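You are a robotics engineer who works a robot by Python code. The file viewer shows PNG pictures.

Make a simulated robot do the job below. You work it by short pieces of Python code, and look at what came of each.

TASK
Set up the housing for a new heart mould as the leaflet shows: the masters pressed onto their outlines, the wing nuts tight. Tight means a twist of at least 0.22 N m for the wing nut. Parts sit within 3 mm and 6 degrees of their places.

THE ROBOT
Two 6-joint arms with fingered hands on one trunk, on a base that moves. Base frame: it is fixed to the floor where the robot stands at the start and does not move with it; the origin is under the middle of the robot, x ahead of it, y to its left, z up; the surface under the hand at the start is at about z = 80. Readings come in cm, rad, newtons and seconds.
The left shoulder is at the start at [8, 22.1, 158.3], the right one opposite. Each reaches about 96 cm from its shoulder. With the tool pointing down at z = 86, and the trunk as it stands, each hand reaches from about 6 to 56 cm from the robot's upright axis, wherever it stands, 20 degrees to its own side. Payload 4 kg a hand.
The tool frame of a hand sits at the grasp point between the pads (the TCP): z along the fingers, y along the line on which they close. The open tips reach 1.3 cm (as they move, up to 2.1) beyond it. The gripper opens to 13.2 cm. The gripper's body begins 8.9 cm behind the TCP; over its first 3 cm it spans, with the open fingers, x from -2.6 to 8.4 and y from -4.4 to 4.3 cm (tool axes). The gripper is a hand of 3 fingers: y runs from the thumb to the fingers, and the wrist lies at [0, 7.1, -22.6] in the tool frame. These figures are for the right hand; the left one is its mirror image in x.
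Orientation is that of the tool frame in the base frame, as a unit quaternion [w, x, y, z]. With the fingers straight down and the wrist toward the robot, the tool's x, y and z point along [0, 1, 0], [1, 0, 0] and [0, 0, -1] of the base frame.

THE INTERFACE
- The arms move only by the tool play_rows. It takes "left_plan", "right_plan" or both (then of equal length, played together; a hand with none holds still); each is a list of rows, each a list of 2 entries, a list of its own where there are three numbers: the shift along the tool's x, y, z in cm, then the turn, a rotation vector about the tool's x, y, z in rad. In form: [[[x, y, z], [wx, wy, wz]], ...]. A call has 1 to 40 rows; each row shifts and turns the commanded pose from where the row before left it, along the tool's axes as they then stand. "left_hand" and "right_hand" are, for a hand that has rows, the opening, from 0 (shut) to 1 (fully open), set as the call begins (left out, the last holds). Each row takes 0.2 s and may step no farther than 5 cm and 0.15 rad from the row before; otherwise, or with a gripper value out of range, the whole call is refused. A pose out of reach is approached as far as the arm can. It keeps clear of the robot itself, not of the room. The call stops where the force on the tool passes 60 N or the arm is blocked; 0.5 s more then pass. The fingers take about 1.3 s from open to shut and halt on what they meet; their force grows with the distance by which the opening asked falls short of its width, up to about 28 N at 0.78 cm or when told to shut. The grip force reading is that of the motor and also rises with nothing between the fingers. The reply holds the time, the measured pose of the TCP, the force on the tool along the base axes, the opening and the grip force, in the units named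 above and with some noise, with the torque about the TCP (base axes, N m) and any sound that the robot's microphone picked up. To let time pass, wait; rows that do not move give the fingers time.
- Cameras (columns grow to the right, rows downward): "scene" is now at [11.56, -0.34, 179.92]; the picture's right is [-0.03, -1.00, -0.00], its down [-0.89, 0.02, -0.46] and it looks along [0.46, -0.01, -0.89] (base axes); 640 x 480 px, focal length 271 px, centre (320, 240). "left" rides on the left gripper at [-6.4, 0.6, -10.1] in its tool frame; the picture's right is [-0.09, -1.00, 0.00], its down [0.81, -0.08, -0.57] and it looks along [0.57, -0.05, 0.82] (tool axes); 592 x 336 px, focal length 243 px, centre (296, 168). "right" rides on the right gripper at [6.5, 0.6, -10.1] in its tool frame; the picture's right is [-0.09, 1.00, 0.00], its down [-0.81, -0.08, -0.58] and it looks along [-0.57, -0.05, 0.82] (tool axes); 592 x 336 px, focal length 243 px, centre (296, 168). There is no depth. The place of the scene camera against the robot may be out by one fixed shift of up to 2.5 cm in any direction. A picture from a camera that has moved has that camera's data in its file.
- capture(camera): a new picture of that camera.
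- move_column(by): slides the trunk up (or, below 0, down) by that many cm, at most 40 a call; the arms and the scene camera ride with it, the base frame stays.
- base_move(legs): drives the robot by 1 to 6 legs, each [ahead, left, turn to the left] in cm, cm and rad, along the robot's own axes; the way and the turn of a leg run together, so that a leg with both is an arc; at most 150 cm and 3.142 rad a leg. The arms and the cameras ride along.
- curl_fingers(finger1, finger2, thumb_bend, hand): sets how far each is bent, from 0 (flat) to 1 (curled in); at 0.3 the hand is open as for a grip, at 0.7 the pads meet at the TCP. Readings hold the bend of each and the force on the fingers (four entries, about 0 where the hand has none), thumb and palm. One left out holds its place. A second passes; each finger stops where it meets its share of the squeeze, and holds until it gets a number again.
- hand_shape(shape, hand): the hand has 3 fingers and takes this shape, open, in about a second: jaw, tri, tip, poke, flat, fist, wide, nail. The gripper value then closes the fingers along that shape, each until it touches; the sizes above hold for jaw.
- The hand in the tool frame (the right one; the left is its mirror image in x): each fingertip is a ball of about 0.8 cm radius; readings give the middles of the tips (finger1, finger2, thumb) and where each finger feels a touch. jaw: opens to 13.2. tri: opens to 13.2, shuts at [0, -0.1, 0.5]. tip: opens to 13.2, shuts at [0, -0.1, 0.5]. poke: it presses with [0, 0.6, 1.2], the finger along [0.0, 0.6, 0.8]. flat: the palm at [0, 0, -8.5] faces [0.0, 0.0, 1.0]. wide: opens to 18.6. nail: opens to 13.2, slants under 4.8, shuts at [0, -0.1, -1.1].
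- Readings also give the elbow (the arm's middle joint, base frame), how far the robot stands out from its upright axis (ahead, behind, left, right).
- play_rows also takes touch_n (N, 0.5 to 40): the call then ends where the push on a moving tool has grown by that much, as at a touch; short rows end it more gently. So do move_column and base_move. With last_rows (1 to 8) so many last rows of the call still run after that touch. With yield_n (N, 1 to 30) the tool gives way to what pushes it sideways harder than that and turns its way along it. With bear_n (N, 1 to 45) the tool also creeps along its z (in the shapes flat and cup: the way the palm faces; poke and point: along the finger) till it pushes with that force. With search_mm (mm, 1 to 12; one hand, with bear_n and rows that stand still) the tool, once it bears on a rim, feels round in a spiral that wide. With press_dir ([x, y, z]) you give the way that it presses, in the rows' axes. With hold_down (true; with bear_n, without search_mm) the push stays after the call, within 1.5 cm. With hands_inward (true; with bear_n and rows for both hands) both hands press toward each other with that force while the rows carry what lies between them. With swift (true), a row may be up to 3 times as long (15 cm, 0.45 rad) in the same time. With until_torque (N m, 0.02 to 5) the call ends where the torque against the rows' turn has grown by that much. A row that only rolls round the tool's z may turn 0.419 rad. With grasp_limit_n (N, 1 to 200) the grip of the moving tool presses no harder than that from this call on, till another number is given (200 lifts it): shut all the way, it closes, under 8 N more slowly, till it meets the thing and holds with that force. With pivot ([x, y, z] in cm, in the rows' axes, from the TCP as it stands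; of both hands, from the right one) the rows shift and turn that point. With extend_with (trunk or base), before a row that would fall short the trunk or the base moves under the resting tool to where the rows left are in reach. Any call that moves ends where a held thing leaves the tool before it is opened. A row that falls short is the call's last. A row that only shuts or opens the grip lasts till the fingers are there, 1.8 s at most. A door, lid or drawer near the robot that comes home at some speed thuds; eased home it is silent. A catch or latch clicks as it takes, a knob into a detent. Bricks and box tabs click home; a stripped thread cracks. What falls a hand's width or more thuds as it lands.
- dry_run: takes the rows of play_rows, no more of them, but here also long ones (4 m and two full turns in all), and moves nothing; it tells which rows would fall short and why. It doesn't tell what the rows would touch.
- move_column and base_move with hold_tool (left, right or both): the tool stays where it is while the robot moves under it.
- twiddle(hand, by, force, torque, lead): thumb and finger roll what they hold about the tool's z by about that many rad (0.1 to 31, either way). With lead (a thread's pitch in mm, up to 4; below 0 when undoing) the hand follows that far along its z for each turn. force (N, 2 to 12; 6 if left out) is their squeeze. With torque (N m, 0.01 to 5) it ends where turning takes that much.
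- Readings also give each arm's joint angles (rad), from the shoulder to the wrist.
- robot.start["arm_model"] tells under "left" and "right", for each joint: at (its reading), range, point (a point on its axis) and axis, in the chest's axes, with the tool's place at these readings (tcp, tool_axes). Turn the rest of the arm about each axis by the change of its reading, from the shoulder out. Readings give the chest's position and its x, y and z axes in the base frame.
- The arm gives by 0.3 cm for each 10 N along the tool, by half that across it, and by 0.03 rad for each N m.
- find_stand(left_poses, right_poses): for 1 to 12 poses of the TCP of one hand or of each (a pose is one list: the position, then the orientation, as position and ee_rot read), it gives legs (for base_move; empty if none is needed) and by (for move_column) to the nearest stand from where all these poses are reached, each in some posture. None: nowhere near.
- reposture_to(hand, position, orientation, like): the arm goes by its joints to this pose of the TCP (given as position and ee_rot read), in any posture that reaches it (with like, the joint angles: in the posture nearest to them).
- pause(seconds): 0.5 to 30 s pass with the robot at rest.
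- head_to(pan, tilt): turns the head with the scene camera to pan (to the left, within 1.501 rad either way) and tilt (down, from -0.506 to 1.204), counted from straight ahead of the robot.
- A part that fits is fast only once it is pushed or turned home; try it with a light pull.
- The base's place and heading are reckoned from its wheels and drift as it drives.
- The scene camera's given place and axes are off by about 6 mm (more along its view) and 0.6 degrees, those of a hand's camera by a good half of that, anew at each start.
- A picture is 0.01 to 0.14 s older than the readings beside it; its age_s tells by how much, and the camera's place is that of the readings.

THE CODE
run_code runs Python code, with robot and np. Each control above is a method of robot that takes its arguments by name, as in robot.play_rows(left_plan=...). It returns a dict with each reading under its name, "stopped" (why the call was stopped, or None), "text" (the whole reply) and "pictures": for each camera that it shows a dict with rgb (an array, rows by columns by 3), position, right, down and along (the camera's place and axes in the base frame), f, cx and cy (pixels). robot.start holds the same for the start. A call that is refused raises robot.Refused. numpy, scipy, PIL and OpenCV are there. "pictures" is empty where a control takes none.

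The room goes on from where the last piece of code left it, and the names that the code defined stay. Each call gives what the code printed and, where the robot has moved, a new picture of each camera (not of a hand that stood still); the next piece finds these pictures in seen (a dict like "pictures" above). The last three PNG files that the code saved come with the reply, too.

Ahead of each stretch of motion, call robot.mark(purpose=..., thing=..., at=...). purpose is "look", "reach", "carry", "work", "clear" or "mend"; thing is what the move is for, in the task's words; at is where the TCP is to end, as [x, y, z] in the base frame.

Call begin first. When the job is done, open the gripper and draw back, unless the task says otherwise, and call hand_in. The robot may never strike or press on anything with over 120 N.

Request:
begin()

```text
The code runs in /workdir/runs/start0.
t: 0.0
left_position: [68.08, 6.83, 113.5]
left_ee_rot: [-0.001, 0.708, 0.707, -0.001]
left_contact_force: [0.1, 0.0, 0.5]
left_wrist_torque: [-0.02, 0.02, 0.01]
left_width: 13.22
left_finger_force: 0.1
left_shape: jaw
left_bend: [0.3, 0.3, 0.3]
left_finger forces: [0.0, 0.0, 0.1, 0.0, 0.0, 0.0]
left_fingertips: [[-1.18, 7.35, 0.46], [1.2, 7.31, 0.56], [0.04, -7.4, 0.4]]
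left_joint angles: [-0.223, 1.255, 0.0, 0.01, 0.154, -1.948, 0.229]
left_elbow: [43.97, 13.81, 150.07]
right_position: [60.2, -35.09, 98.53]
right_ee_rot: [-0.001, 0.707, 0.707, 0.0]
right_contact_force: [-0.3, 0.0, -0.1]
right_wrist_torque: [0.01, 0.01, 0.0]
right_width: 13.18
right_finger_force: 0.1
right_shape: jaw
right_bend: [0.3, 0.3, 0.3]
right_finger forces: [0.0, 0.0, 0.0, 0.0, 0.0, 0.0]
right_fingertips: [[1.22, 7.37, 0.5], [-1.19, 7.41, 0.51], [0.05, -7.52, 0.45]]
right_joint angles: [0.216, 0.724, 0.0, 0.623, -0.154, -2.026, -0.236]
right_elbow: [35.02, -27.96, 132.6]
trunk travel left (down, up): [-83.5, 0.5]
robot x, y, heading: [0.22, 0.37, -0.002]
stands out: [81.2, 29.0, 30.5, 39.8]
chest position: [0.64, -0.03, 158.28]
chest axes: [[1.0, 0.0, -0.004], [0.0, 1.0, 0.0008], [0.004, -0.0008, 1.0]]
head pan, tilt: [-0.026, 1.086]
at 0 s; pictures: scene, right, left
```

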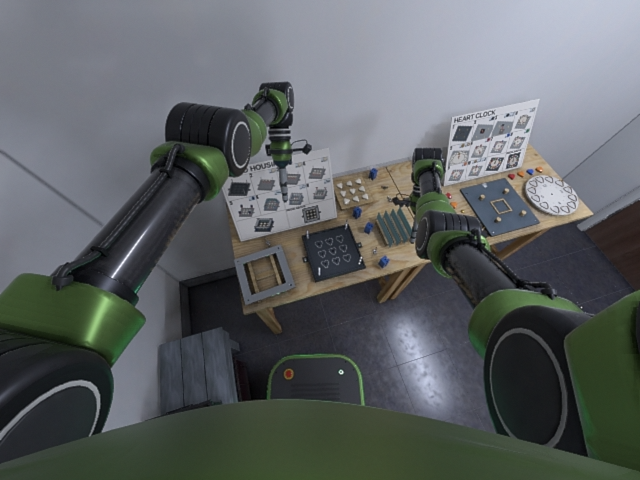

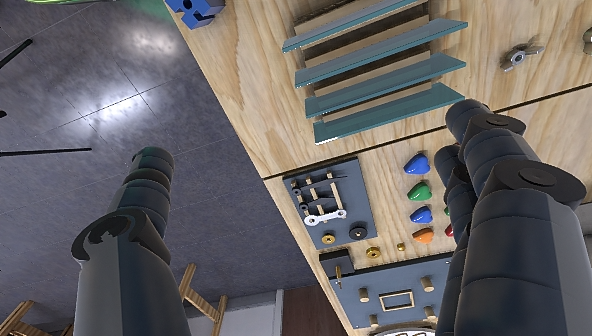

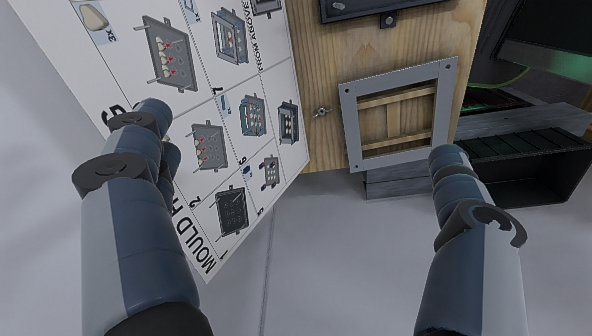

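```python
from PIL import Image
import cv2, os
print(robot.start.keys())
P=robot.start['pictures']
for k,p in P.items():
    print(k, {a:(b if a!='rgb' else b.shape) for a,b in p.items()})
def crop(p,box,s,name):
    im=Image.fromarray(p['rgb']).crop(box)
    im=im.resize((int(im.width*s),int(im.height*s)),Image.LANCZOS); im.save(name)
crop(P['scene'],(215,135,345,250),8,'a.png')
crop(P['scene'],(225,150,445,320),5,'b.png')
im=Image.fromarray(P['left']['rgb']).crop((50,0,330,290)).rotate(-90,expand=True); im.resize((im.width*4,im.height*4),Image.LANCZOS).save('c.png')
print(robot.start['arm_model'])
print([m for m in dir(robot) if not m.startswith('_')])
```

```text
dict_keys(['stopped', 'text', 't', 'left_position', 'left_ee_rot', 'left_contact_force', 'left_wrist_torque', 'left_width', 'left_finger_force', 'left_shape', 'left_bend', 'left_finger forces', 'left_fingertips', 'left_joint angles', 'left_elbow', 'right_position', 'right_ee_rot', 'right_contact_force', 'right_wrist_torque', 'right_width', 'right_finger_force', 'right_shape', 'right_bend', 'right_finger forces', 'right_fingertips', 'right_joint angles', 'right_elbow', 'trunk travel left (down, up)', 'robot x, y, heading', 'stands out', 'chest position', 'chest axes', 'head pan, tilt', 'pictures', 'arm_model'])
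scene {'position': array([ 11.56,  -0.34, 179.92]), 'right': array([-2.540e-02, -9.997e-01, -7.000e-04]), 'down': array([-0.8864,  0.0228, -0.4623]), 'along': array([ 0.4622, -0.0111, -0.8867]), 'f': 271.4, 'cx': 320.0, 'cy': 240.0, 'age_s': 0.05, 'rgb': (480, 640, 3)}
right {'position': array([ 60.84, -28.69, 108.67]), 'right': array([ 0.9957, -0.0925, -0.0017]), 'down': array([-0.0748, -0.8154,  0.574 ]), 'along': array([-0.0545, -0.5714, -0.8188]), 'f': 243.1, 'cx': 296.0, 'cy': 168.0, 'age_s': 0.05, 'rgb': (336, 592, 3)}
left {'position': array([ 68.66,   0.37, 123.55]), 'right': array([-0.9957, -0.0925,  0.0035]), 'down': array([-0.0735,  0.8133,  0.5771]), 'along': array([-0.0562,  0.5744, -0.8167]), 'f': 243.1, 'cx': 296.0, 'cy': 168.0, 'age_s': 0.056, 'rgb': (336, 592, 3)}
{'left': {'at': [-0.22323, 1.25542, 0.0, 0.0103, 0.15289, -1.94709, 0.22899], 'range': [[-1.8675, 1.8675], [-1.15192, 2.16421], [0.0, 0.0], [0.03491, 2.56563], [-2.86234, 2.86234], [-2.00713, 2.00713], [-3.00197, 3.00197]], 'point': [[7.33, 22.22, 10.39], [7.37, 22.21, 0.03], [17.81, 19.84, -3.42], [43.31, 14.06, -7.85], [52.41, 11.99, -14.72], [74.07, 7.08, -21.62], [69.59, 7.08, -27.0]], 'axis': [[-0.004, 0.0008, 1.0], [-0.2213, -0.9752, -0.0001], [0.0, 0.0, 0.0], [-0.2213, -0.9752, -0.0001], [-0.9314, 0.2113, 0.2965], [-0.1747, -0.9738, 0.1453], [0.6394, 0.0, 0.7689]], 'slides': [False, False, False, False, False, False, False], 'tcp': [67.1, 7.07, -44.21], 'tool_axes': [[0.0002, 1.0, -0.0002], [1.0, -0.0002, 0.0044], [0.0044, -0.0002, -1.0]]}, 'right': {'at': [0.21729, 0.72361, 0.0, 0.62343, -0.15429, -2.02615, -0.23614], 'range': [[-1.8675, 1.8675], [-1.15192, 2.16421], [0.0, 0.0], [0.03491, 2.56563], [-2.86234, 2.86234], [-2.00713, 2.00713], [-3.00197, 3.00197]], 'point': [[7.33, -21.94,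 10.42], [7.37, -21.95, 0.06], [14.68, -23.57, -8.34], [34.49, -27.94, -25.41], [44.12, -30.06, -31.5], [66.28, -34.96, -36.57], [61.82, -34.96, -41.96]], 'axis': [[0.004, -0.0008, -1.0], [-0.2156, -0.9765, -0.0001], [0.0, 0.0, 0.0], [-0.2156, -0.9765, -0.0001], [0.953, -0.2104, -0.2179], [-0.1803, -0.9721, 0.1499], [-0.6376, -0.0005, -0.7703]], 'slides': [False, False, False, False, False, False, False], 'tcp': [59.36, -34.97, -59.18], 'tool_axes': [[0.0001, 1.0, -0.0008], [1.0, -0.0001, 0.0067], [0.0067, -0.0008, -1.0]]}}
['Refused', 'start']
at 0 s; pictures: a.png, b.png, c.png
```

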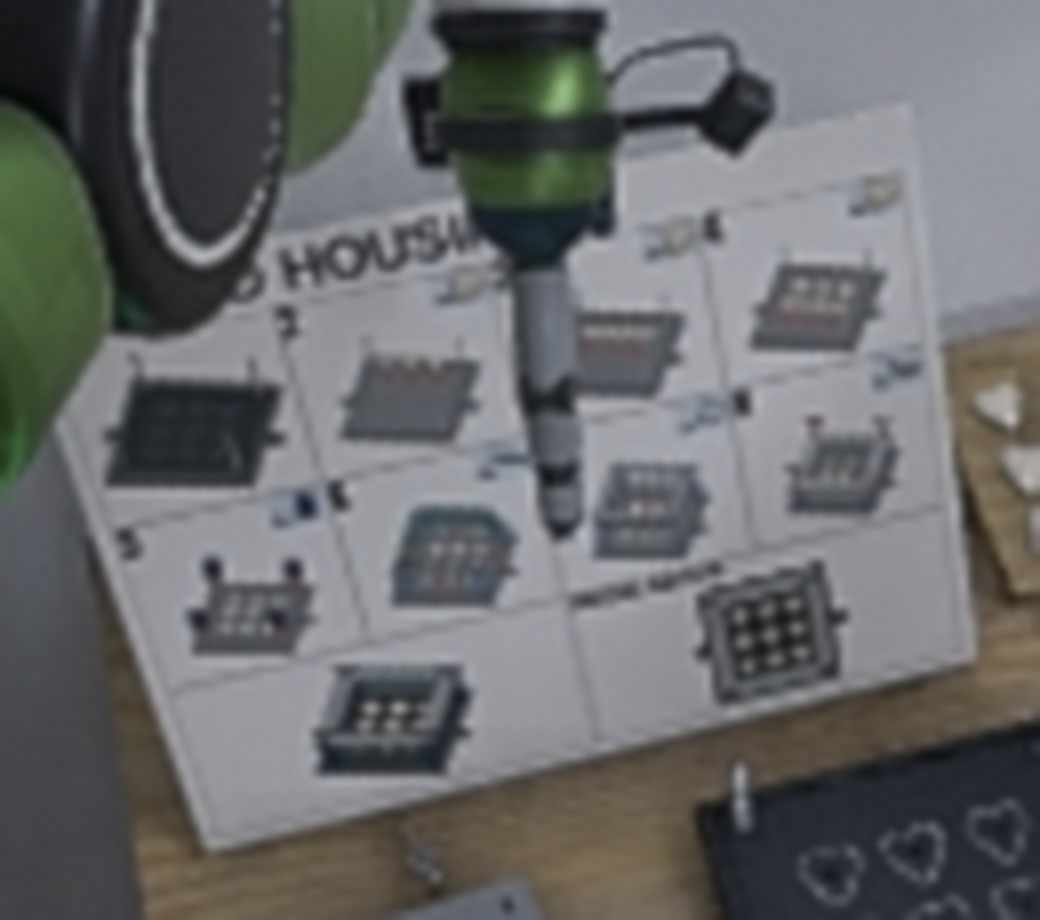

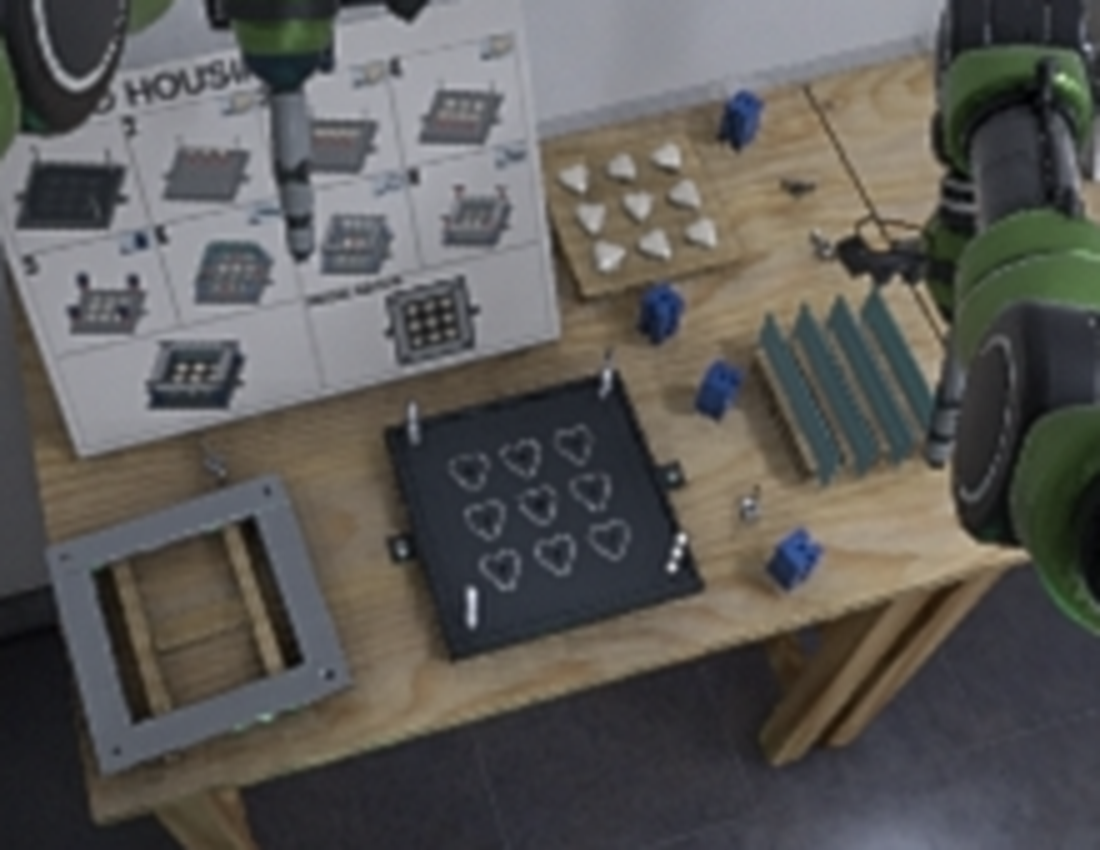

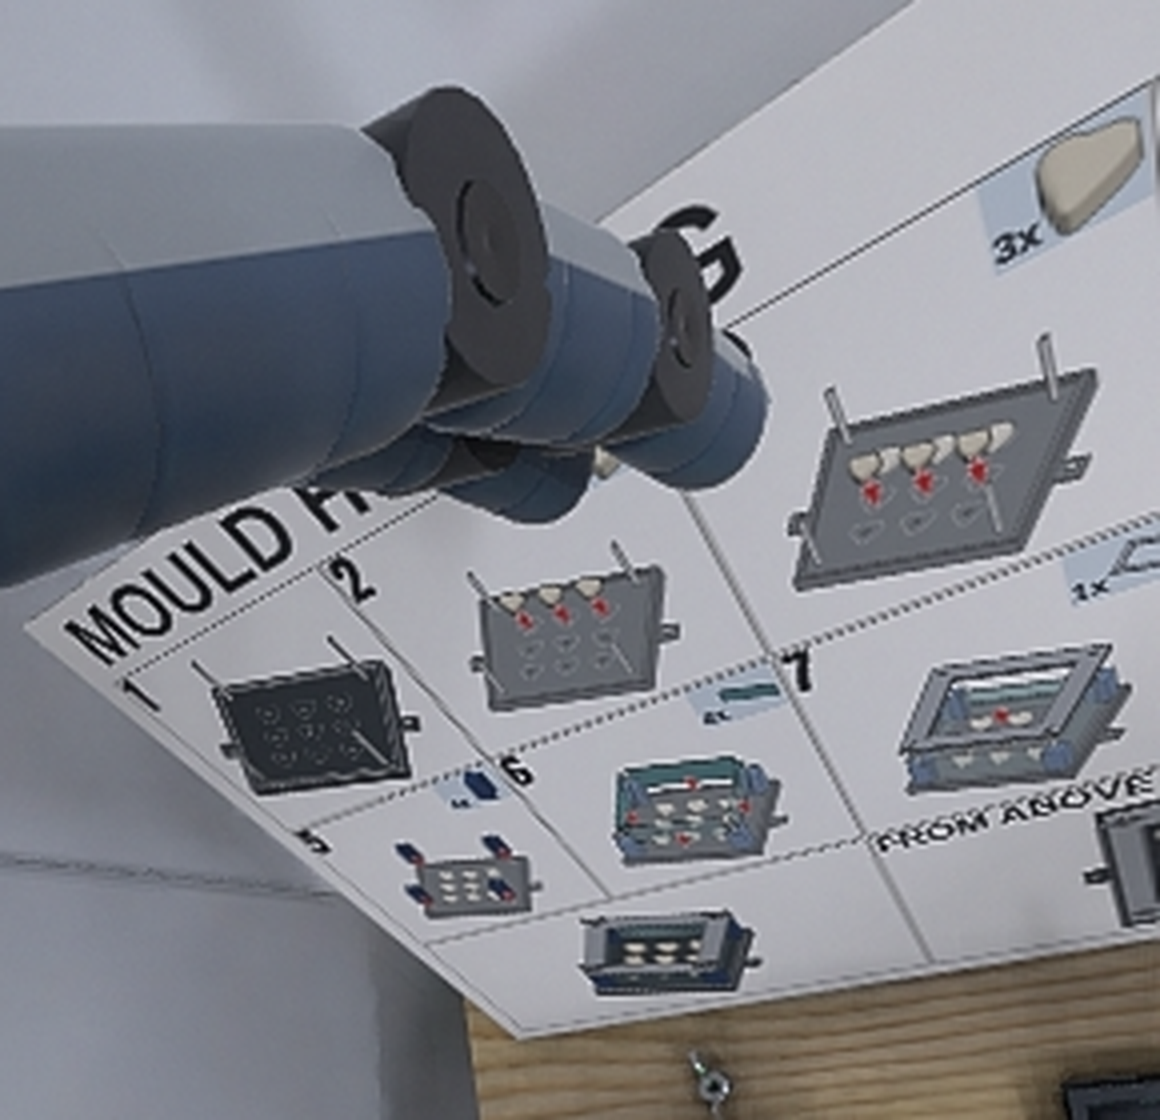

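```python
from scipy.spatial.transform import Rotation as Rot
import pickle, time
def ray(p,u,v):
    d=np.array(p['along'])+np.array(p['right'])*(u-p['cx'])/p['f']+np.array(p['down'])*(v-p['cy'])/p['f']
    return d/np.linalg.norm(d)
def onz(p,u,v,z):
    d=ray(p,u,v); o=np.array(p['position']); return o+d*(z-o[2])/d[2]
def proj(p,X):
    X=np.asarray(X,float)-np.array(p['position'])
    zc=X@np.array(p['along'])
    return np.stack([p['cx']+p['f']*(X@np.array(p['right']))/zc, p['cy']+p['f']*(X@np.array(p['down']))/zc],-1)
def avgcap(cam,n=6):
    ps=[robot.capture(camera=cam)['pictures'][cam] for i in range(n)]
    p=dict(ps[-1]); p['rgb']=np.clip(np.mean([q['rgb'].astype(float) for q in ps],0)+.5,0,255).astype(np.uint8)
    for k in ['position','right','down','along']: p[k]=np.mean([q[k] for q in ps],0)
    p['all']=[q['rgb'] for q in ps]
    return p
def ortho(p,x0,x1,y0,y1,z,s=20,grid=5,name=None):
    # picture: up = +x, left = +y
    H=int((x1-x0)*s); W=int((y1-y0)*s)
    xs=x1-(np.arange(H)+.5)/s; ys=y1-(np.arange(W)+.5)/s
    X=np.stack([np.repeat(xs[:,None],W,1),np.repeat(ys[None,:],H,0),np.full((H,W),z)],-1)
    uv=proj(p,X).astype(np.float32)
    im=cv2.remap(p['rgb'],uv[...,0]-.5,uv[...,1]-.5,cv2.INTER_CUBIC)
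    if grid:
        for x in np.arange(np.ceil(x0/grid)*grid,x1,grid):
            r=int((x1-x)*s); cv2.line(im,(0,r),(12,r),(255,255,0),1); cv2.putText(im,'%g'%x,(14,r+4),0,.4,(255,255,0),1)
            for y in np.arange(np.ceil(y0/grid)*grid,y1,grid):
                c=int((y1-y)*s); cv2.drawMarker(im,(c,r),(255,0,0),cv2.MARKER_CROSS,5,1)
        for y in np.arange(np.ceil(y0/grid)*grid,y1,grid):
            c=int((y1-y)*s); cv2.line(im,(c,0),(c,12),(255,255,0),1); cv2.putText(im,'%g'%y,(c-8,24),0,.4,(255,255,0),1)
    if name: Image.fromarray(im).save(name)
    return im
r=robot.capture(camera='scene'); print(r['text']); print(r['pictures']['scene'].keys())
S0=avgcap('scene',8); L0=avgcap('left',6); R0=avgcap('right',6)
print(np.std(np.array(S0['all']).astype(float),0).mean(), np.std(np.array(L0['all']).astype(float),0).mean())
ortho(S0,30,100,-60,45,80,s=12,name='a.png')
crop(R0,(150,0,592,336),3,'b.png')
crop(L0,(280,0,500,200),5,'c.png')
```

```text
taken
dict_keys(['position', 'right', 'down', 'along', 'f', 'cx', 'cy', 'age_s', 'rgb'])
0.6923927434067595 2.4173111996547325
at 0 s; pictures: a.png, b.png, c.png
```

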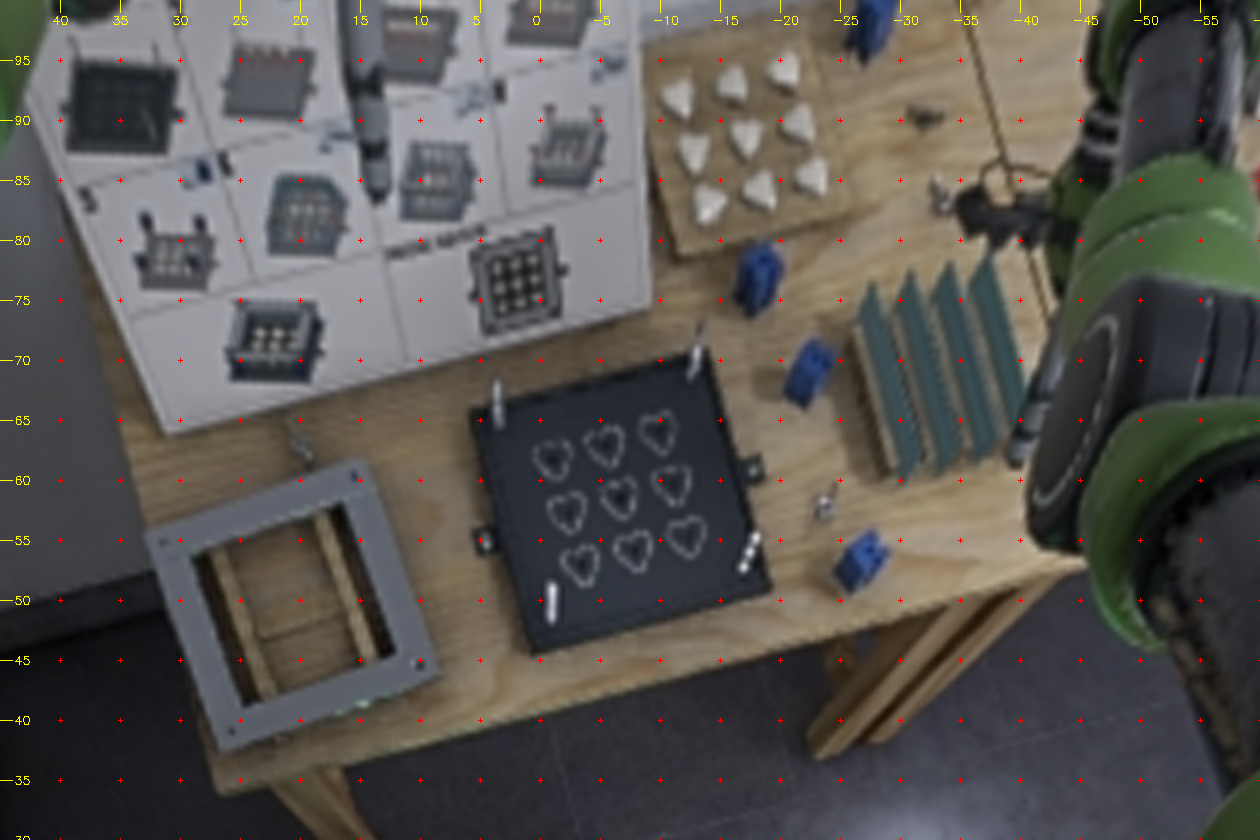

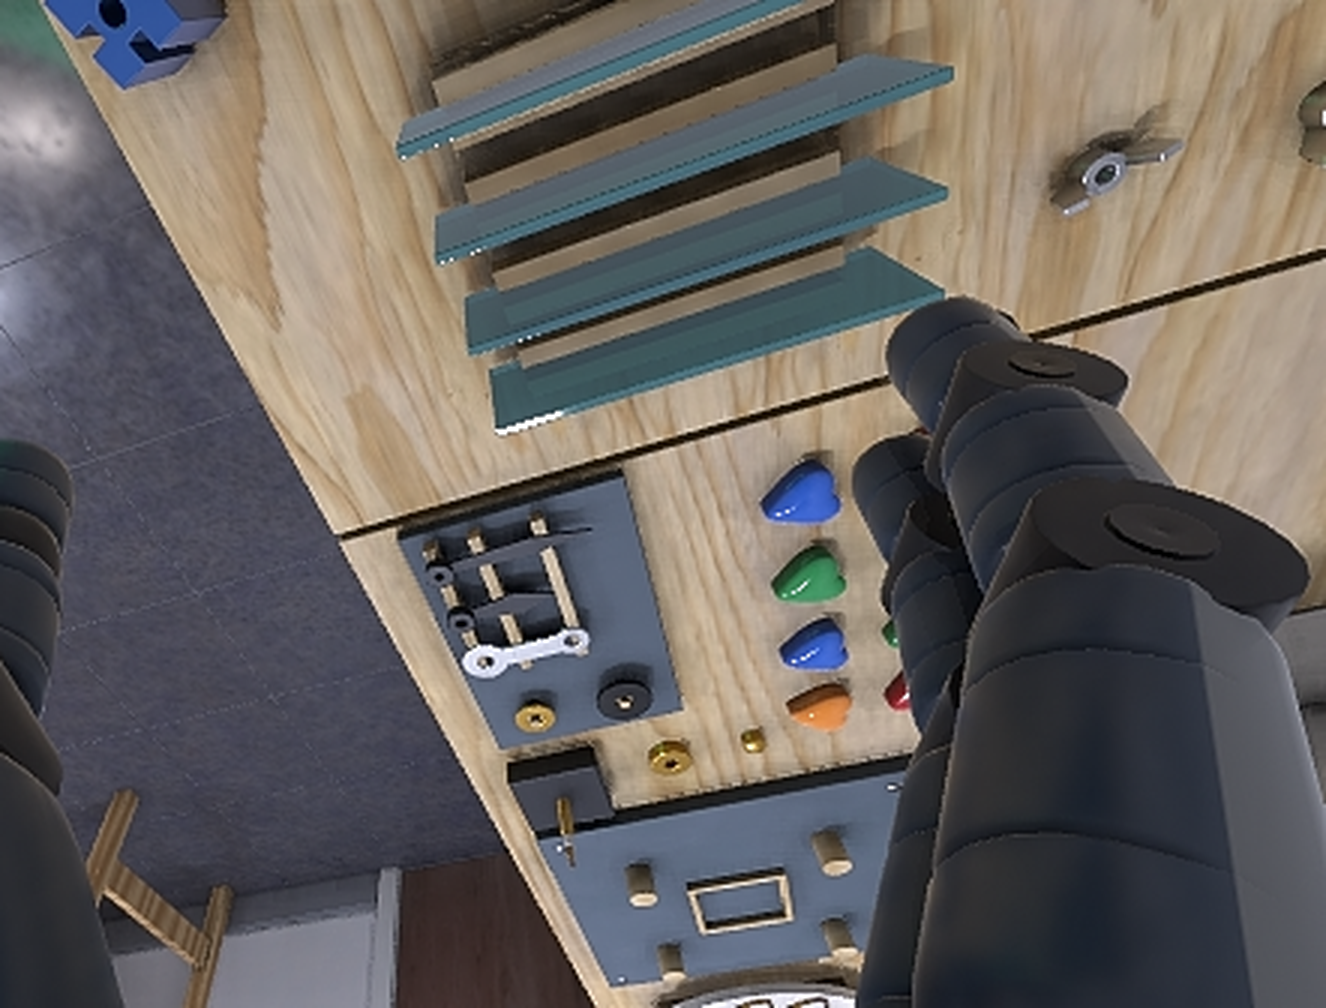

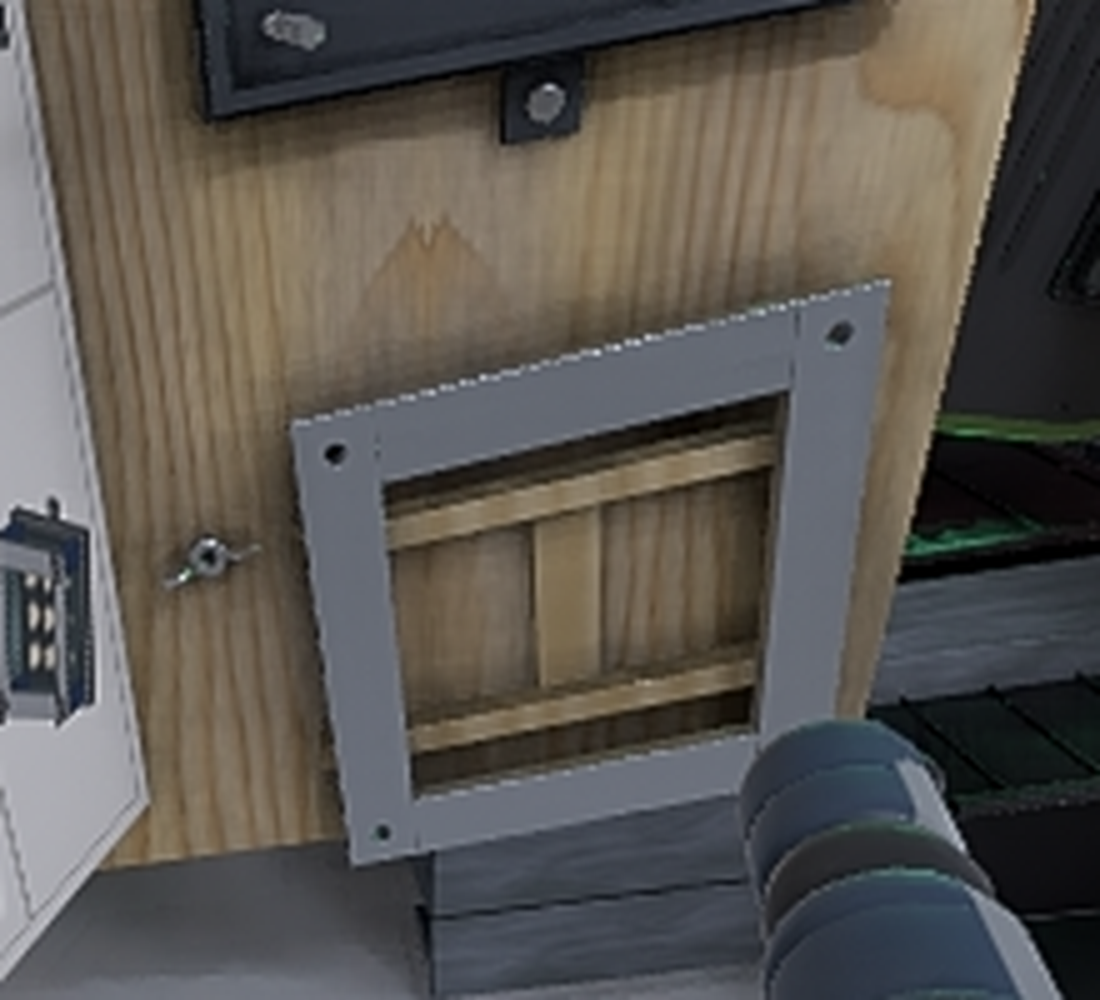

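```python
AM=robot.start['arm_model']
IDX=[0,1,3,4,5,6]
def fk(side,q,pts=False):
    m=AM[side]; R=np.eye(3); t=np.zeros(3); J=[]
    for i in range(7):
        a=np.array(m['axis'][i],float); p=np.array(m['point'][i],float)
        J.append((R@p+t,R@a))
        if i==2: continue
        a=a/np.linalg.norm(a)
        Ri=Rot.from_rotvec(a*(q[i]-m['at'][i])).as_matrix()
        t=R@(p-Ri@p)+t; R=R@Ri
    pos=R@np.array(m['tcp'])+t; Rt=R@np.array(m['tool_axes']).T
    return (pos,Rt,J) if pts else (pos,Rt)
def ik(side,pos,Rt,q0,it=60):
    m=AM[side]; lo=np.array([r[0] for r in m['range']]); hi=np.array([r[1] for r in m['range']])
    q=np.array(q0,float)
    for k in range(it):
        p,R,J=fk(side,q,True)
        e=np.r_[pos-p,30*Rot.from_matrix(Rt@R.T).as_rotvec()]
        if np.linalg.norm(e)<0.01: break
        A=np.array([np.r_[np.cross(J[i][1],p-J[i][0]),30*J[i][1]] for i in IDX]).T
        dq=A.T@np.linalg.solve(A@A.T+1.0*np.eye(6),e)
        dq*=min(1,0.4/np.abs(dq).max())
        q[IDX]+=dq; q=np.clip(q,lo,hi)
    return q,np.linalg.norm(e)
def Rdown(yaw):
    # yaw = heading of the tool's y axis (thumb->fingers) in base frame
    y=np.array([np.cos(yaw),np.sin(yaw),0]); z=np.array([0,0,-1.]); return np.stack([np.cross(y,z),y,z],1)
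def q2R(q): return Rot.from_quat([q[1],q[2],q[3],q[0]]).as_matrix()
def R2q(R): q=Rot.from_matrix(R).as_quat(); return [float(q[3]),float(q[0]),float(q[1]),float(q[2])]
print(Rdown(0))
print(fk('right',robot.start['right_joint angles']))
# yaw range (continuous from start posture) for targets in chest frame
def yawscan(side,pc):
    out=[]
    q0=np.array(robot.start[side+'_joint angles'])
    for sg in (1,-1):
        q=q0.copy()
        for a in range(0,200,15):
            q,e=ik(side,np.array(pc,float),Rdown(np.radians(sg*a)),q)
            p,R,J=fk(side,q,True)
            out.append((sg*a,e<0.1,q.copy(),J[3][0]))
    out.sort(key=lambda t:t[0]); return out
for dz in (-70,-60,-50,-40,-30):
  for pc in ([40,-8],[50,-8],[60,-15],[70,-15],[78,-20]):
    o=yawscan('right',pc+[dz])
    print(dz,pc,''.join(('#' if a!=0 else '0') if ok else '.' for a,ok,q,el in o), 'elbow z rel tcp',[round(el[2]-dz) for a,ok,q,el in o if a in(90,) and ok])
```

```text
[[-0.  1.  0.]
 [ 1.  0.  0.]
 [ 0.  0. -1.]]
(array([ 59.38974456, -34.90041603, -59.17161939]), array([[-1.04128509e-03,  9.99998333e-01,  6.86750733e-03],
       [ 9.99999580e-01,  1.04029409e-03, -6.28620421e-04],
       [-6.36441836e-04,  6.86676889e-03, -9.99998986e-01]]))
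-70 [40, -8] ...##########.....########## elbow z rel tcp [33]
-70 [50, -8] ...##########00############. elbow z rel tcp [36]
-70 [60, -15] ............................ elbow z rel tcp []
-70 [70, -15] ............................ elbow z rel tcp []
-70 [78, -20] ............................ elbow z rel tcp []
-60 [40, -8] ...########..........####### elbow z rel tcp []
-60 [50, -8] ...########.........#######. elbow z rel tcp [25]
-60 [60, -15] ..###########...###########. elbow z rel tcp [28]
-60 [70, -15] ##.........................# elbow z rel tcp []
-60 [78, -20] ............................ elbow z rel tcp []
-50 [40, -8] ...######.............###### elbow z rel tcp []
-50 [50, -8] ...######............######. elbow z rel tcp []
-50 [60, -15] ..#######...........#######. elbow z rel tcp [18]
-50 [70, -15] ##.........................# elbow z rel tcp []
-50 [78, -20] #..........................# elbow z rel tcp []
-40 [40, -8] ....####...............####. elbow z rel tcp []
-40 [50, -8] ...#####...............####. elbow z rel tcp []
-40 [60, -15] ...#####.............#####.. elbow z rel tcp []
-40 [70, -15] #..........................# elbow z rel tcp []
-40 [78, -20] #..........................# elbow z rel tcp []
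-30 [40, -8] ....#....................... elbow z rel tcp []
-30 [50, -8] ...###..................###. elbow z rel tcp []
-30 [60, -15] ...####................###.. elbow z rel tcp []
-30 [70, -15] ...#####.............#####.. elbow z rel tcp []
-30 [78, -20] ..######............######.. elbow z rel tcp [22]
at 0 s; pictures: none, as the robot has not moved
```

```python
def wrap(a): return (a+np.pi)%(2*np.pi)-np.pi
def sang(a,b,ax):
    a=a-ax*(a@ax); b=b-ax*(b@ax); return np.arctan2(np.cross(a,b)@ax,a@b)
def rv(ax,a): return Rot.from_rotvec(ax*a).as_matrix()
def unit(v): v=np.array(v,float); return v/np.linalg.norm(v)
def aik(side,pos,Rt):
    m=AM[side]; at=np.array(m['at']); A=[unit(a) if np.linalg.norm(a)>0 else None for a in m['axis']]; Pn=np.array(m['point'],float)
    R0=np.array(m['tool_axes']).T; U,_,V=np.linalg.svd(R0); R0=U@V
    wt=R0.T@(Pn[5]-np.array(m['tcp'])); W=pos+Rt@wt
    S=Pn[1]; E=Pn[3]; W0=Pn[5]
    d0=sang(W0-S,W-S,A[0]); Ra=rv(A[0],d0)
    Wl=Ra.T@(W-S)
    l1=np.linalg.norm(E-S); l2=np.linalg.norm(W0-E); D=np.linalg.norm(Wl)
    c=(D*D-l1*l1-l2*l2)/(2*l1*l2)
    if abs(c)>1: return []
    b0=sang(E-S,W0-E,A[3]); sols=[]
    for b in (np.arccos(c),-np.arccos(c)):
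        d3=b-b0; W1=(E-S)+rv(A[3],d3)@(W0-E); d1=sang(W1,Wl,A[1])
        R3=Ra@rv(A[1],d1)@rv(A[3],d3)
        M=R3.T@Rt@R0.T; v=M@A[6]
        g0=sang(A[4],A[6],A[5]); g=np.arccos(np.clip(v@A[4],-1,1))
        for gg in (g,-g):
            d5=gg-g0; v1=rv(A[5],d5)@A[6]; d4=sang(v1,v,A[4])
            M2=(rv(A[4],d4)@rv(A[5],d5)).T@M; d6=sang(A[5],M2@A[5],A[6])
            q=at+np.array([d0,d1,0,d3,d4,d5,d6]); q=wrap(q)
            mg=min(min(q[i]-m['range'][i][0],m['range'][i][1]-q[i]) for i in IDX)
            sols.append((q,mg))
    return sols
p,R=fk('right',robot.start['right_joint angles']); 
for q,mg in aik('right',p,R): print(q.round(2),round(mg,2))
def best(side,pc,R,q5sign=None):
    s=[(q,mg) for q,mg in aik(side,np.array(pc,float),R) if (q5sign is None or q[5]*q5sign>0)]
    return max(s,key=lambda t:t[1]) if s else (None,-9)
print('yaw 0..345 step 15;  n: q5<0 branch')
for dz in (-70,-60,-50,-40,-30,-20):
  for pc in ([40,-8],[50,-8],[60,-15],[70,-15],[78,-20]):
    s1=''.join('#' if best('right',pc+[dz],Rdown(np.radians(a)),-1)[1]>0.03 else '.' for a in range(0,360,15))
    s2=''.join('#' if best('right',pc+[dz],Rdown(np.radians(a)),1)[1]>0.03 else '.' for a in range(0,360,15))
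    q,mg=best('right',pc+[dz],Rdown(np.radians(150)),-1)
    print(dz,pc,s1,s2, None if q is None else (q.round(2), (fk('right',q,True)[2][3][0]-[0,0,dz]).round()))
```

```text
[0.22 0.72 0.   0.62 2.99 2.03 2.91] -0.13
[ 0.22  0.72  0.    0.62 -0.15 -2.03 -0.24] -0.02
[ 0.22  1.12  0.   -0.2   3.    1.6   2.97] -0.23
[ 0.22  1.12  0.   -0.2  -0.14 -1.6  -0.17] -0.23
yaw 0..345 step 15;  n: q5<0 branch
-70 [40, -8] ....#################### ....#########..######### (array([-0.59, -0.14,  0.  ,  1.52, -0.68, -1.14, -1.82]), array([  6., -23.,  32.]))
-70 [50, -8] #############.########## ....#########..######### (array([-0.45,  0.1 ,  0.  ,  1.26, -0.66, -1.04, -1.92]), array([ 14., -19.,  33.]))
-70 [60, -15] .......############..... .......#####..#####..... (array([-0.22,  0.33,  0.  ,  0.95, -0.63, -0.84, -2.07]), array([ 23., -18.,  36.]))
-70 [70, -15] ........................ ........................ None
-70 [78, -20] ........................ ........................ None
-60 [40, -8] .......##############... .......######..######... (array([-0.59, -0.17,  0.  ,  1.86, -0.63, -1.37, -2.  ]), array([  5., -24.,  22.]))
-60 [50, -8] ......#######.########.. ......######...#######.. (array([-0.45,  0.06,  0.  ,  1.61, -0.58, -1.28, -2.11]), array([ 13., -19.,  23.]))
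-60 [60, -15] ...####################. ...#########..#########. (array([-0.22,  0.26,  0.  ,  1.36, -0.51, -1.12, -2.29]), array([ 20., -19.,  25.]))
-60 [70, -15] ........##########...... ........####..####...... (array([-0.18,  0.59,  0.  ,  0.84, -0.54, -0.94, -2.22]), array([ 31., -18.,  31.]))
-60 [78, -20] ........................ ........................ None
-50 [40, -8] ........######.#####.... ........#####...####.... (array([-0.59, -0.13,  0.  ,  2.11, -0.61, -1.61, -2.18]), array([  7., -23.,  12.]))
-50 [50, -8] .......######.######.... .......#####...#####.... (array([-0.45,  0.09,  0.  ,  1.86, -0.56, -1.53, -2.27]), array([ 14., -19.,  13.]))
-50 [60, -15] ......######..######.... ......#####....#####.... (array([-0.22,  0.28,  0.  ,  1.62, -0.46, -1.37, -2.43]), array([ 21., -19.,  15.]))
-50 [70, -15] .....#######.########... .....######...#######... (array([-0.18,  0.56,  0.  ,  1.19, -0.46, -1.22, -2.39]), array([ 30., -18.,  20.]))
-50 [78, -20] .........###.###........ .........##...##........ (array([-0.09,  0.85,  0.  ,  0.65, -0.46, -0.96, -2.37]), array([ 38., -19.,  28.]))
-40 [40, -8] ..........###..###...... ..........###...##...... (array([-0.58, -0.  ,  0.  ,  2.3 , -0.64, -1.87, -2.37]), array([ 11., -20.,   3.]))
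-40 [50, -8] .........####.#####..... .........###...####..... (array([-0.45,  0.2 ,  0.  ,  2.04, -0.57, -1.77, -2.42]), array([ 18., -17.,   4.]))
-40 [60, -15] .......#####..#####..... .......####....####..... (array([-0.22,  0.37,  0.  ,  1.79, -0.45, -1.61, -2.54]), array([ 24., -18.,   7.]))
-40 [70, -15] ......######..######.... ......#####....#####.... (array([-0.18,  0.61,  0.  ,  1.38, -0.43, -1.45, -2.5 ]), array([ 32., -17.,  12.]))
-40 [78, -20] .......#####.#####...... .......####...####...... (array([-0.09,  0.84,  0.  ,  0.96, -0.4 , -1.24, -2.51]), array([ 38., -19.,  18.]))
-30 [40, -8] ........................ ........................ (array([-0.58,  0.22,  0.  ,  2.42, -0.75, -2.14, -2.61]), array([ 17., -15.,  -6.]))
-30 [50, -8] ...........##..##....... ...........#...##....... (array([-0.45,  0.38,  0.  ,  2.14, -0.62, -2.  , -2.59]), array([ 23., -14.,  -3.]))
-30 [60, -15] .........###..###....... .........##....##....... (array([-0.22,  0.52,  0.  ,  1.89, -0.47, -1.83, -2.65]), array([ 29., -17.,  -0.]))
-30 [70, -15] .......#####..#####..... .......####....####..... (array([-0.18,  0.73,  0.  ,  1.49, -0.43, -1.65, -2.6 ]), array([ 35., -17.,   5.]))
-30 [78, -20] ......######.######..... ......#####...#####..... (array([-0.09,  0.93,  0.  ,  1.1 , -0.38, -1.44, -2.6 ]), array([ 40., -19.,  11.]))
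-20 [40, -8] ........................ ........................ (array([-0.58,  0.52,  0.  ,  2.44, -0.94, -2.36, -2.92]), array([ 26., -10., -10.]))
-20 [50, -8] ........................ ........................ (array([-0.45,  0.62,  0.  ,  2.16, -0.72, -2.2 , -2.77]), array([ 30., -11.,  -8.]))
-20 [60, -15] ........................ ........................ (array([-0.22,  0.72,  0.  ,  1.91, -0.51, -2.03, -2.76]), array([ 34., -16.,  -5.]))
-20 [70, -15] ........####..###....... ........###....##....... (array([-0.18,  0.9 ,  0.  ,  1.51, -0.44, -1.81, -2.68]), array([ 39., -16.,  -0.]))
-20 [78, -20] ......######.######..... ......#####...#####..... (array([-0.09,  1.07,  0.  ,  1.12, -0.38, -1.59, -2.66]), array([ 42., -19.,   6.]))
at 0 s; pictures: none, as the robot has not moved
```

```python
BL=onz(S0,240.6,241.3,80); BR=onz(S0,336.9,217.6,80); print(BL,BR,np.linalg.norm(BL-BR))
vv=unit(BL-BR); uu=np.cross(vv,[0,0,1]); print('heading',np.degrees(np.arctan2(uu[1],uu[0])))
d=ray(S0,328.8,147.7); o=S0['position']; t=((BR-o)@vv)/(d@vv); TR=o+t*d; print('TR',TR,(TR-BR)@uu,TR[2]-80)
BL2=onz(L0,310,160,80); print('BL left cam',BL2)
d=ray(L0,206.5,284); o=L0['position']; t=((BL2-o)@vv)/(d@vv); TL=o+t*d; print('TL',TL,(TL-BL2)@uu,TL[2]-80)
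def planeview(p,O,ex,ey,w,h,s):
    a=(np.arange(int(w*s))+.5)/s; b=h-(np.arange(int(h*s))+.5)/s
    X=O+a[None,:,None]*ex+b[:,None,None]*ey
    uv=proj(p,X).astype(np.float32)
    return cv2.remap(p['rgb'],uv[...,0]-.5,uv[...,1]-.5,cv2.INTER_CUBIC)
im=planeview(L0,BL2,-vv,unit(TL-BL2),32,np.linalg.norm(TL-BL2),38); Image.fromarray(im).save('a.png')
print(onz(S0,315,355,25),onz(S0,268,380,25),onz(S0,363,380,25))
for px in [(277,333),(381,302)]: print(onz(S0,*px,0))
```

```text
[63.88449355 31.30738712 80.        ] [74.41153343 -9.19855962 80.        ] 41.85152673463411
heading 14.568245506154534
TR [ 88.57979146  -5.51638875 106.26549701] 14.638917919083937 26.265497010460862
BL left cam [62.86769708 28.6379011  80.        ]
TL [ 77.52147613  32.44625343 106.08450178] 15.14056762093946 26.08450178343645
[24.02065361  2.08967159 25.        ] [12.91260224 26.12666531 25.        ] [ 11.68827718 -22.05481904  25.        ]
[39.53507005 26.36432488  0.        ]
[ 57.60604443 -42.14163845   0.        ]
at 0 s; pictures: a.png
```

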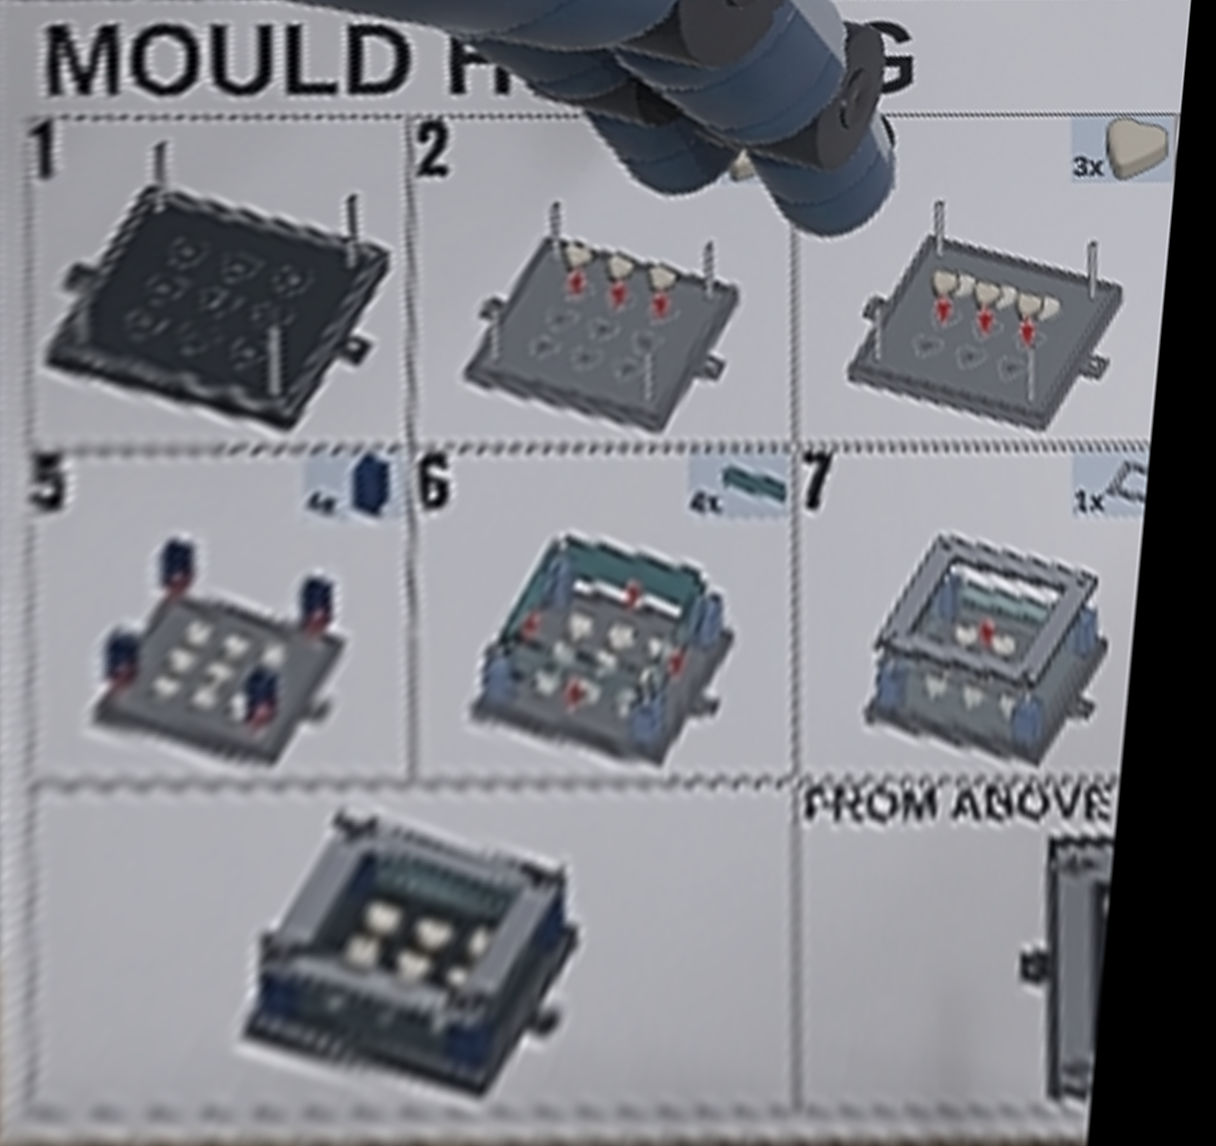

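```python
from scipy.optimize import least_squares
def gridcrop(p,box,s,name=None,step=10,marks=None):
    rgb=p['rgb'] if isinstance(p,dict) else p
    im=np.array(Image.fromarray(rgb).crop(box).resize((int((box[2]-box[0])*s),int((box[3]-box[1])*s)),Image.BICUBIC))
    for u in range(-(-box[0]//step)*step,box[2],step):
        c=int((u-box[0])*s); cv2.line(im,(c,0),(c,8),(255,255,0),1); cv2.putText(im,str(u),(c+2,18),0,.38,(255,255,0),1)
    for v in range(-(-box[1]//step)*step,box[3],step):
        c=int((v-box[1])*s); cv2.line(im,(0,c),(8,c),(255,255,0),1); cv2.putText(im,str(v),(10,c+4),0,.38,(255,255,0),1)
    if marks is not None:
        for m in marks:
            m=np.asarray(m,float)
            if m.ndim==1: cv2.drawMarker(im,(int(round((m[0]-box[0])*s-.5)),int(round((m[1]-box[1])*s-.5))),(255,0,0),cv2.MARKER_CROSS,9,1)
            else: cv2.polylines(im,[np.round(((m-box[:2])*s-.5)*16).astype(np.int32)],False,(255,0,0),1,cv2.LINE_AA,4)
    if name: Image.fromarray(im).save(name)
    return im
# correspondences: (scene px, hand cam, px, height above table guess)
C=[((240.6,241.3),L0,(310,160.4),0.0),((268.6,243),L0,(321.6,111.2),0.8),((278.6,248.2),L0,(347.2,90.6),None),((238.2,261.4),L0,(356.6,166.4),None),((290.4,285),L0,(448,66.4),None),((305.4,259.4),L0,(389.2,20.4),0.8),((389.4,198.6),R0,(517.7,58),0.8)]
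def res(x):
    r=[]
    for s,cam,px,h in C:
        z=x[3]+(h if h is not None else x[4])
        S=dict(S0); S['position']=S0['position']+x[:3]
        r+=list((onz(S,*s,z)-onz(cam,*px,z))[:2])
    return np.r_[r,x[2]*0.1,(x[3]-80)*0.1]
o=least_squares(res,[0,0,0,80,3]); print(o.x, res(o.x).round(2))
SSH=o.x[:3]
S0c=dict(S0); S0c['position']=S0['position']+SSH
for n,px,z in [('plate',(332.6,251),81),('tray',(352.5,191.3),82),('postA',(373,175),82),('postB',(357,213),82),('postC',(368.6,228),82),('postD',(384,262),82),('walls',(394,227),82),('nutL',(268.6,243),80.5),('nut1',(375,251),80.5),('nut2',(389.4,198.6),80.5),('nut3',(384.5,187.5),80.5),('frame',(264.5,275),83),('tableFL',(243,314.5),80),('tableFR',(430,261),80),('tableBR',(386,167.5),80),('tableB',(335,178),80)]:
    X=onz(S0c,*px,z); print(n,X.round(1),round(X@uu,1),round(X@vv,1))
gridcrop(S0,(325,155,425,275),9,'a.png')
```

```text
[-4.95016465e-02 -2.73607887e+00  2.64742153e-01  8.08781143e+01
  2.04000370e+00] [ 0.54  0.21 -0.31 -0.22  0.15 -0.13  0.07  0.26 -0.1   0.03 -0.16 -0.32
 -0.2   0.18  0.03  0.09]
plate [58.1 -9.3 81. ] 53.9 -23.6
tray [ 87.  -19.6  82. ] 79.3 -40.8
postA [ 96.2 -29.9  82. ] 85.6 -53.1
postB [ 75.4 -20.6  82. ] 67.8 -38.9
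postC [ 67.8 -24.7  82. ] 59.4 -41.0
postD [ 52.3 -29.1  82. ] 43.3 -41.3
walls [ 68.  -35.4  82. ] 56.9 -51.4
nutL [62.6 16.9 80.5] 64.9 0.6
nut1 [ 57.9 -26.5  80.5] 49.3 -40.2
nut2 [ 83.7 -36.1  80.5] 71.9 -56.0
nut3 [ 90.  -34.7  80.5] 78.3 -56.2
frame [47.8 17.1 83. ] 50.5 4.5
tableFL [33.9 24.5 80. ] 38.9 15.2
tableFR [ 53.1 -48.1  80. ] 39.3 -59.9
tableBR [102.4 -37.2  80. ] 89.8 -61.8
tableB [ 96.6 -12.3  80. ] 90.4 -36.2
at 0 s; pictures: a.png
```

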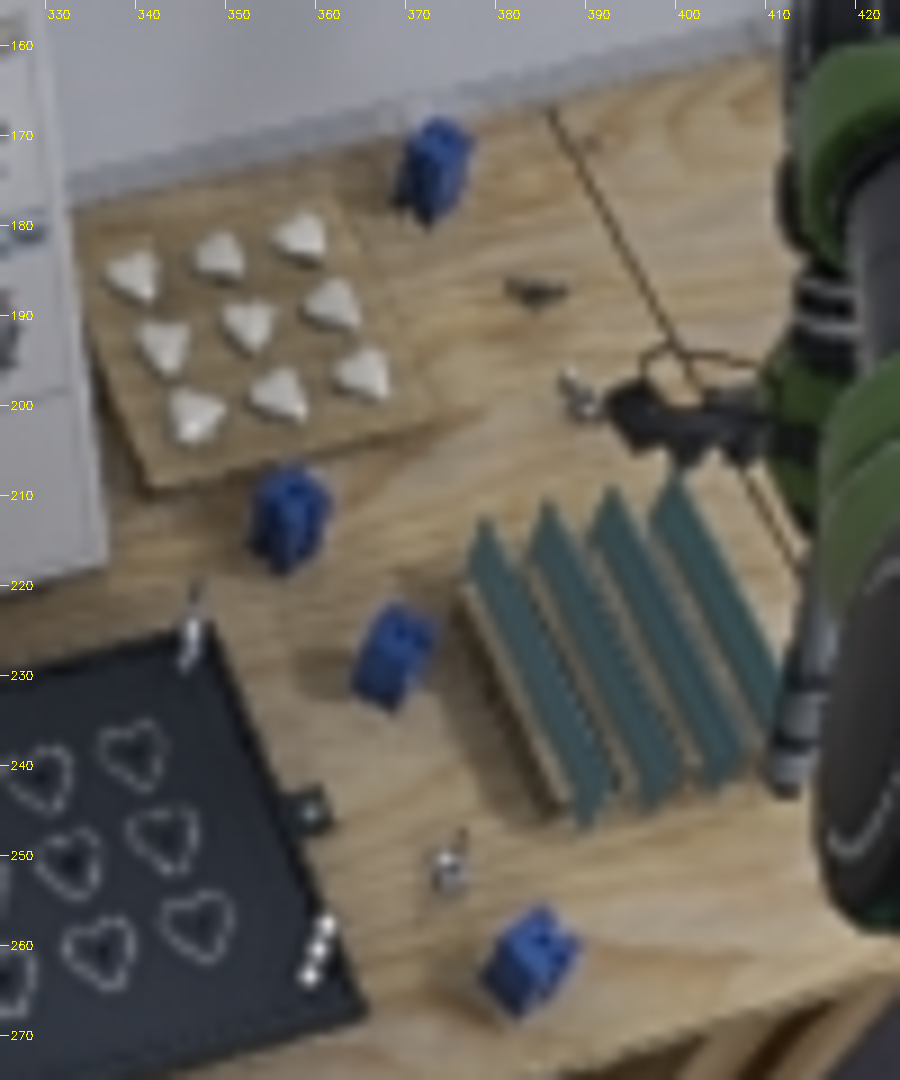

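```python
for px in [(200,281),(230,272),(395,163),(345,175)]:
    X=onz(S0c,*px,0); print('wall',round(X@uu,1),round(X@vv,1))
SH=np.array(AM['right']['point'][1])
print('r\\dz', [-76,-72,-68,-64,-60,-56,-52,-48,-44,-40])
for r_ in range(15,76,5):
    row=[]
    for dz in [-76,-72,-68,-64,-60,-56,-52,-48,-44,-40]:
        ok=[a for a in range(0,181,5) if best('right',SH+[r_,0,dz],Rdown(np.radians(a)),-1)[1]>0.04]
        row.append('%3d-%3d'%(min(ok),max(ok)) if ok else '   -   ')
    print(r_,' | '.join(row))
```

```text
wall 92.9 57.3
wall 93.8 36.4
wall 155.8 -116.1
wall 155.1 -69.5
r\dz [-76, -72, -68, -64, -60, -56, -52, -48, -44, -40]
15   0-175 |  25-175 |  50-175 |  70-175 |  80-175 |  90-175 | 100-175 | 105-110 |    -    |    -   
20   0-175 |  30-175 |  55-175 |  70-175 |  80-175 |  90-170 |  95-170 | 105-150 |    -    |    -   
25   0-175 |  35-175 |  55-175 |  70-170 |  80-170 |  85-170 |  95-170 | 105-170 | 115-140 |    -   
30   0-175 |  30-175 |  55-170 |  65-170 |  75-170 |  85-170 |  95-170 | 100-170 | 110-170 | 120-160
35   0-175 |  20-175 |  50-170 |  65-170 |  75-170 |  85-170 |  90-170 | 100-170 | 110-170 | 120-165
40   0-175 |   0-170 |  40-170 |  60-170 |  70-170 |  80-170 |  90-170 | 100-170 | 105-165 | 115-165
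45  70-175 |   0-170 |   0-170 |  50-170 |  65-170 |  75-170 |  85-170 |  95-170 | 100-165 | 110-165
50 110-175 |  75-170 |  35-170 |  15-170 |  55-170 |  70-170 |  80-170 |  90-170 |  95-165 | 105-165
55 165-175 | 115-175 |  90-170 |  60-170 |  25-170 |  55-170 |  70-170 |  80-170 |  90-170 |  95-165
60    -    |    -    | 130-175 | 105-170 |  85-170 |  60-170 |  40-170 |  65-170 |  80-170 |  85-165
65    -    |    -    |    -    | 150-175 | 125-170 | 105-170 |  90-170 |  75-170 |  60-170 |  70-170
70    -    |    -    |    -    |    -    |    -    | 155-170 | 130-170 | 115-170 | 105-170 |  95-170
75    -    |    -    |    -    |    -    |    -    |    -    |    -    |    -    | 155-170 | 140-170
at 0 s; pictures: none, as the robot has not moved
```

```python
a=ortho(S0c,-50,90,-110,60,0,s=3.5,grid=20); b=ortho(R0,-50,90,-110,60,0,s=3.5,grid=20)
def T(u,v): return (uu*u+vv*v)[:2]
c=T(16.1,-30.6); print(c)
th=np.arctan2(uu[1],uu[0])+np.radians(15)
pts=np.array([[24,24],[24,-24],[-29,-24],[-29,24],[24,24]])@np.array([[np.cos(th),np.sin(th)],[-np.sin(th),np.cos(th)]])+c
for im in (a,b): cv2.polylines(im,[np.stack([(60-pts[:,1])*3.5,(90-pts[:,0])*3.5],1).astype(np.int32)],False,(0,255,255),1)
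Image.fromarray(np.hstack([a,b])).save('a.png')
```

```text
[ 23.27927411 -25.56648973]
at 0 s; pictures: a.png
```

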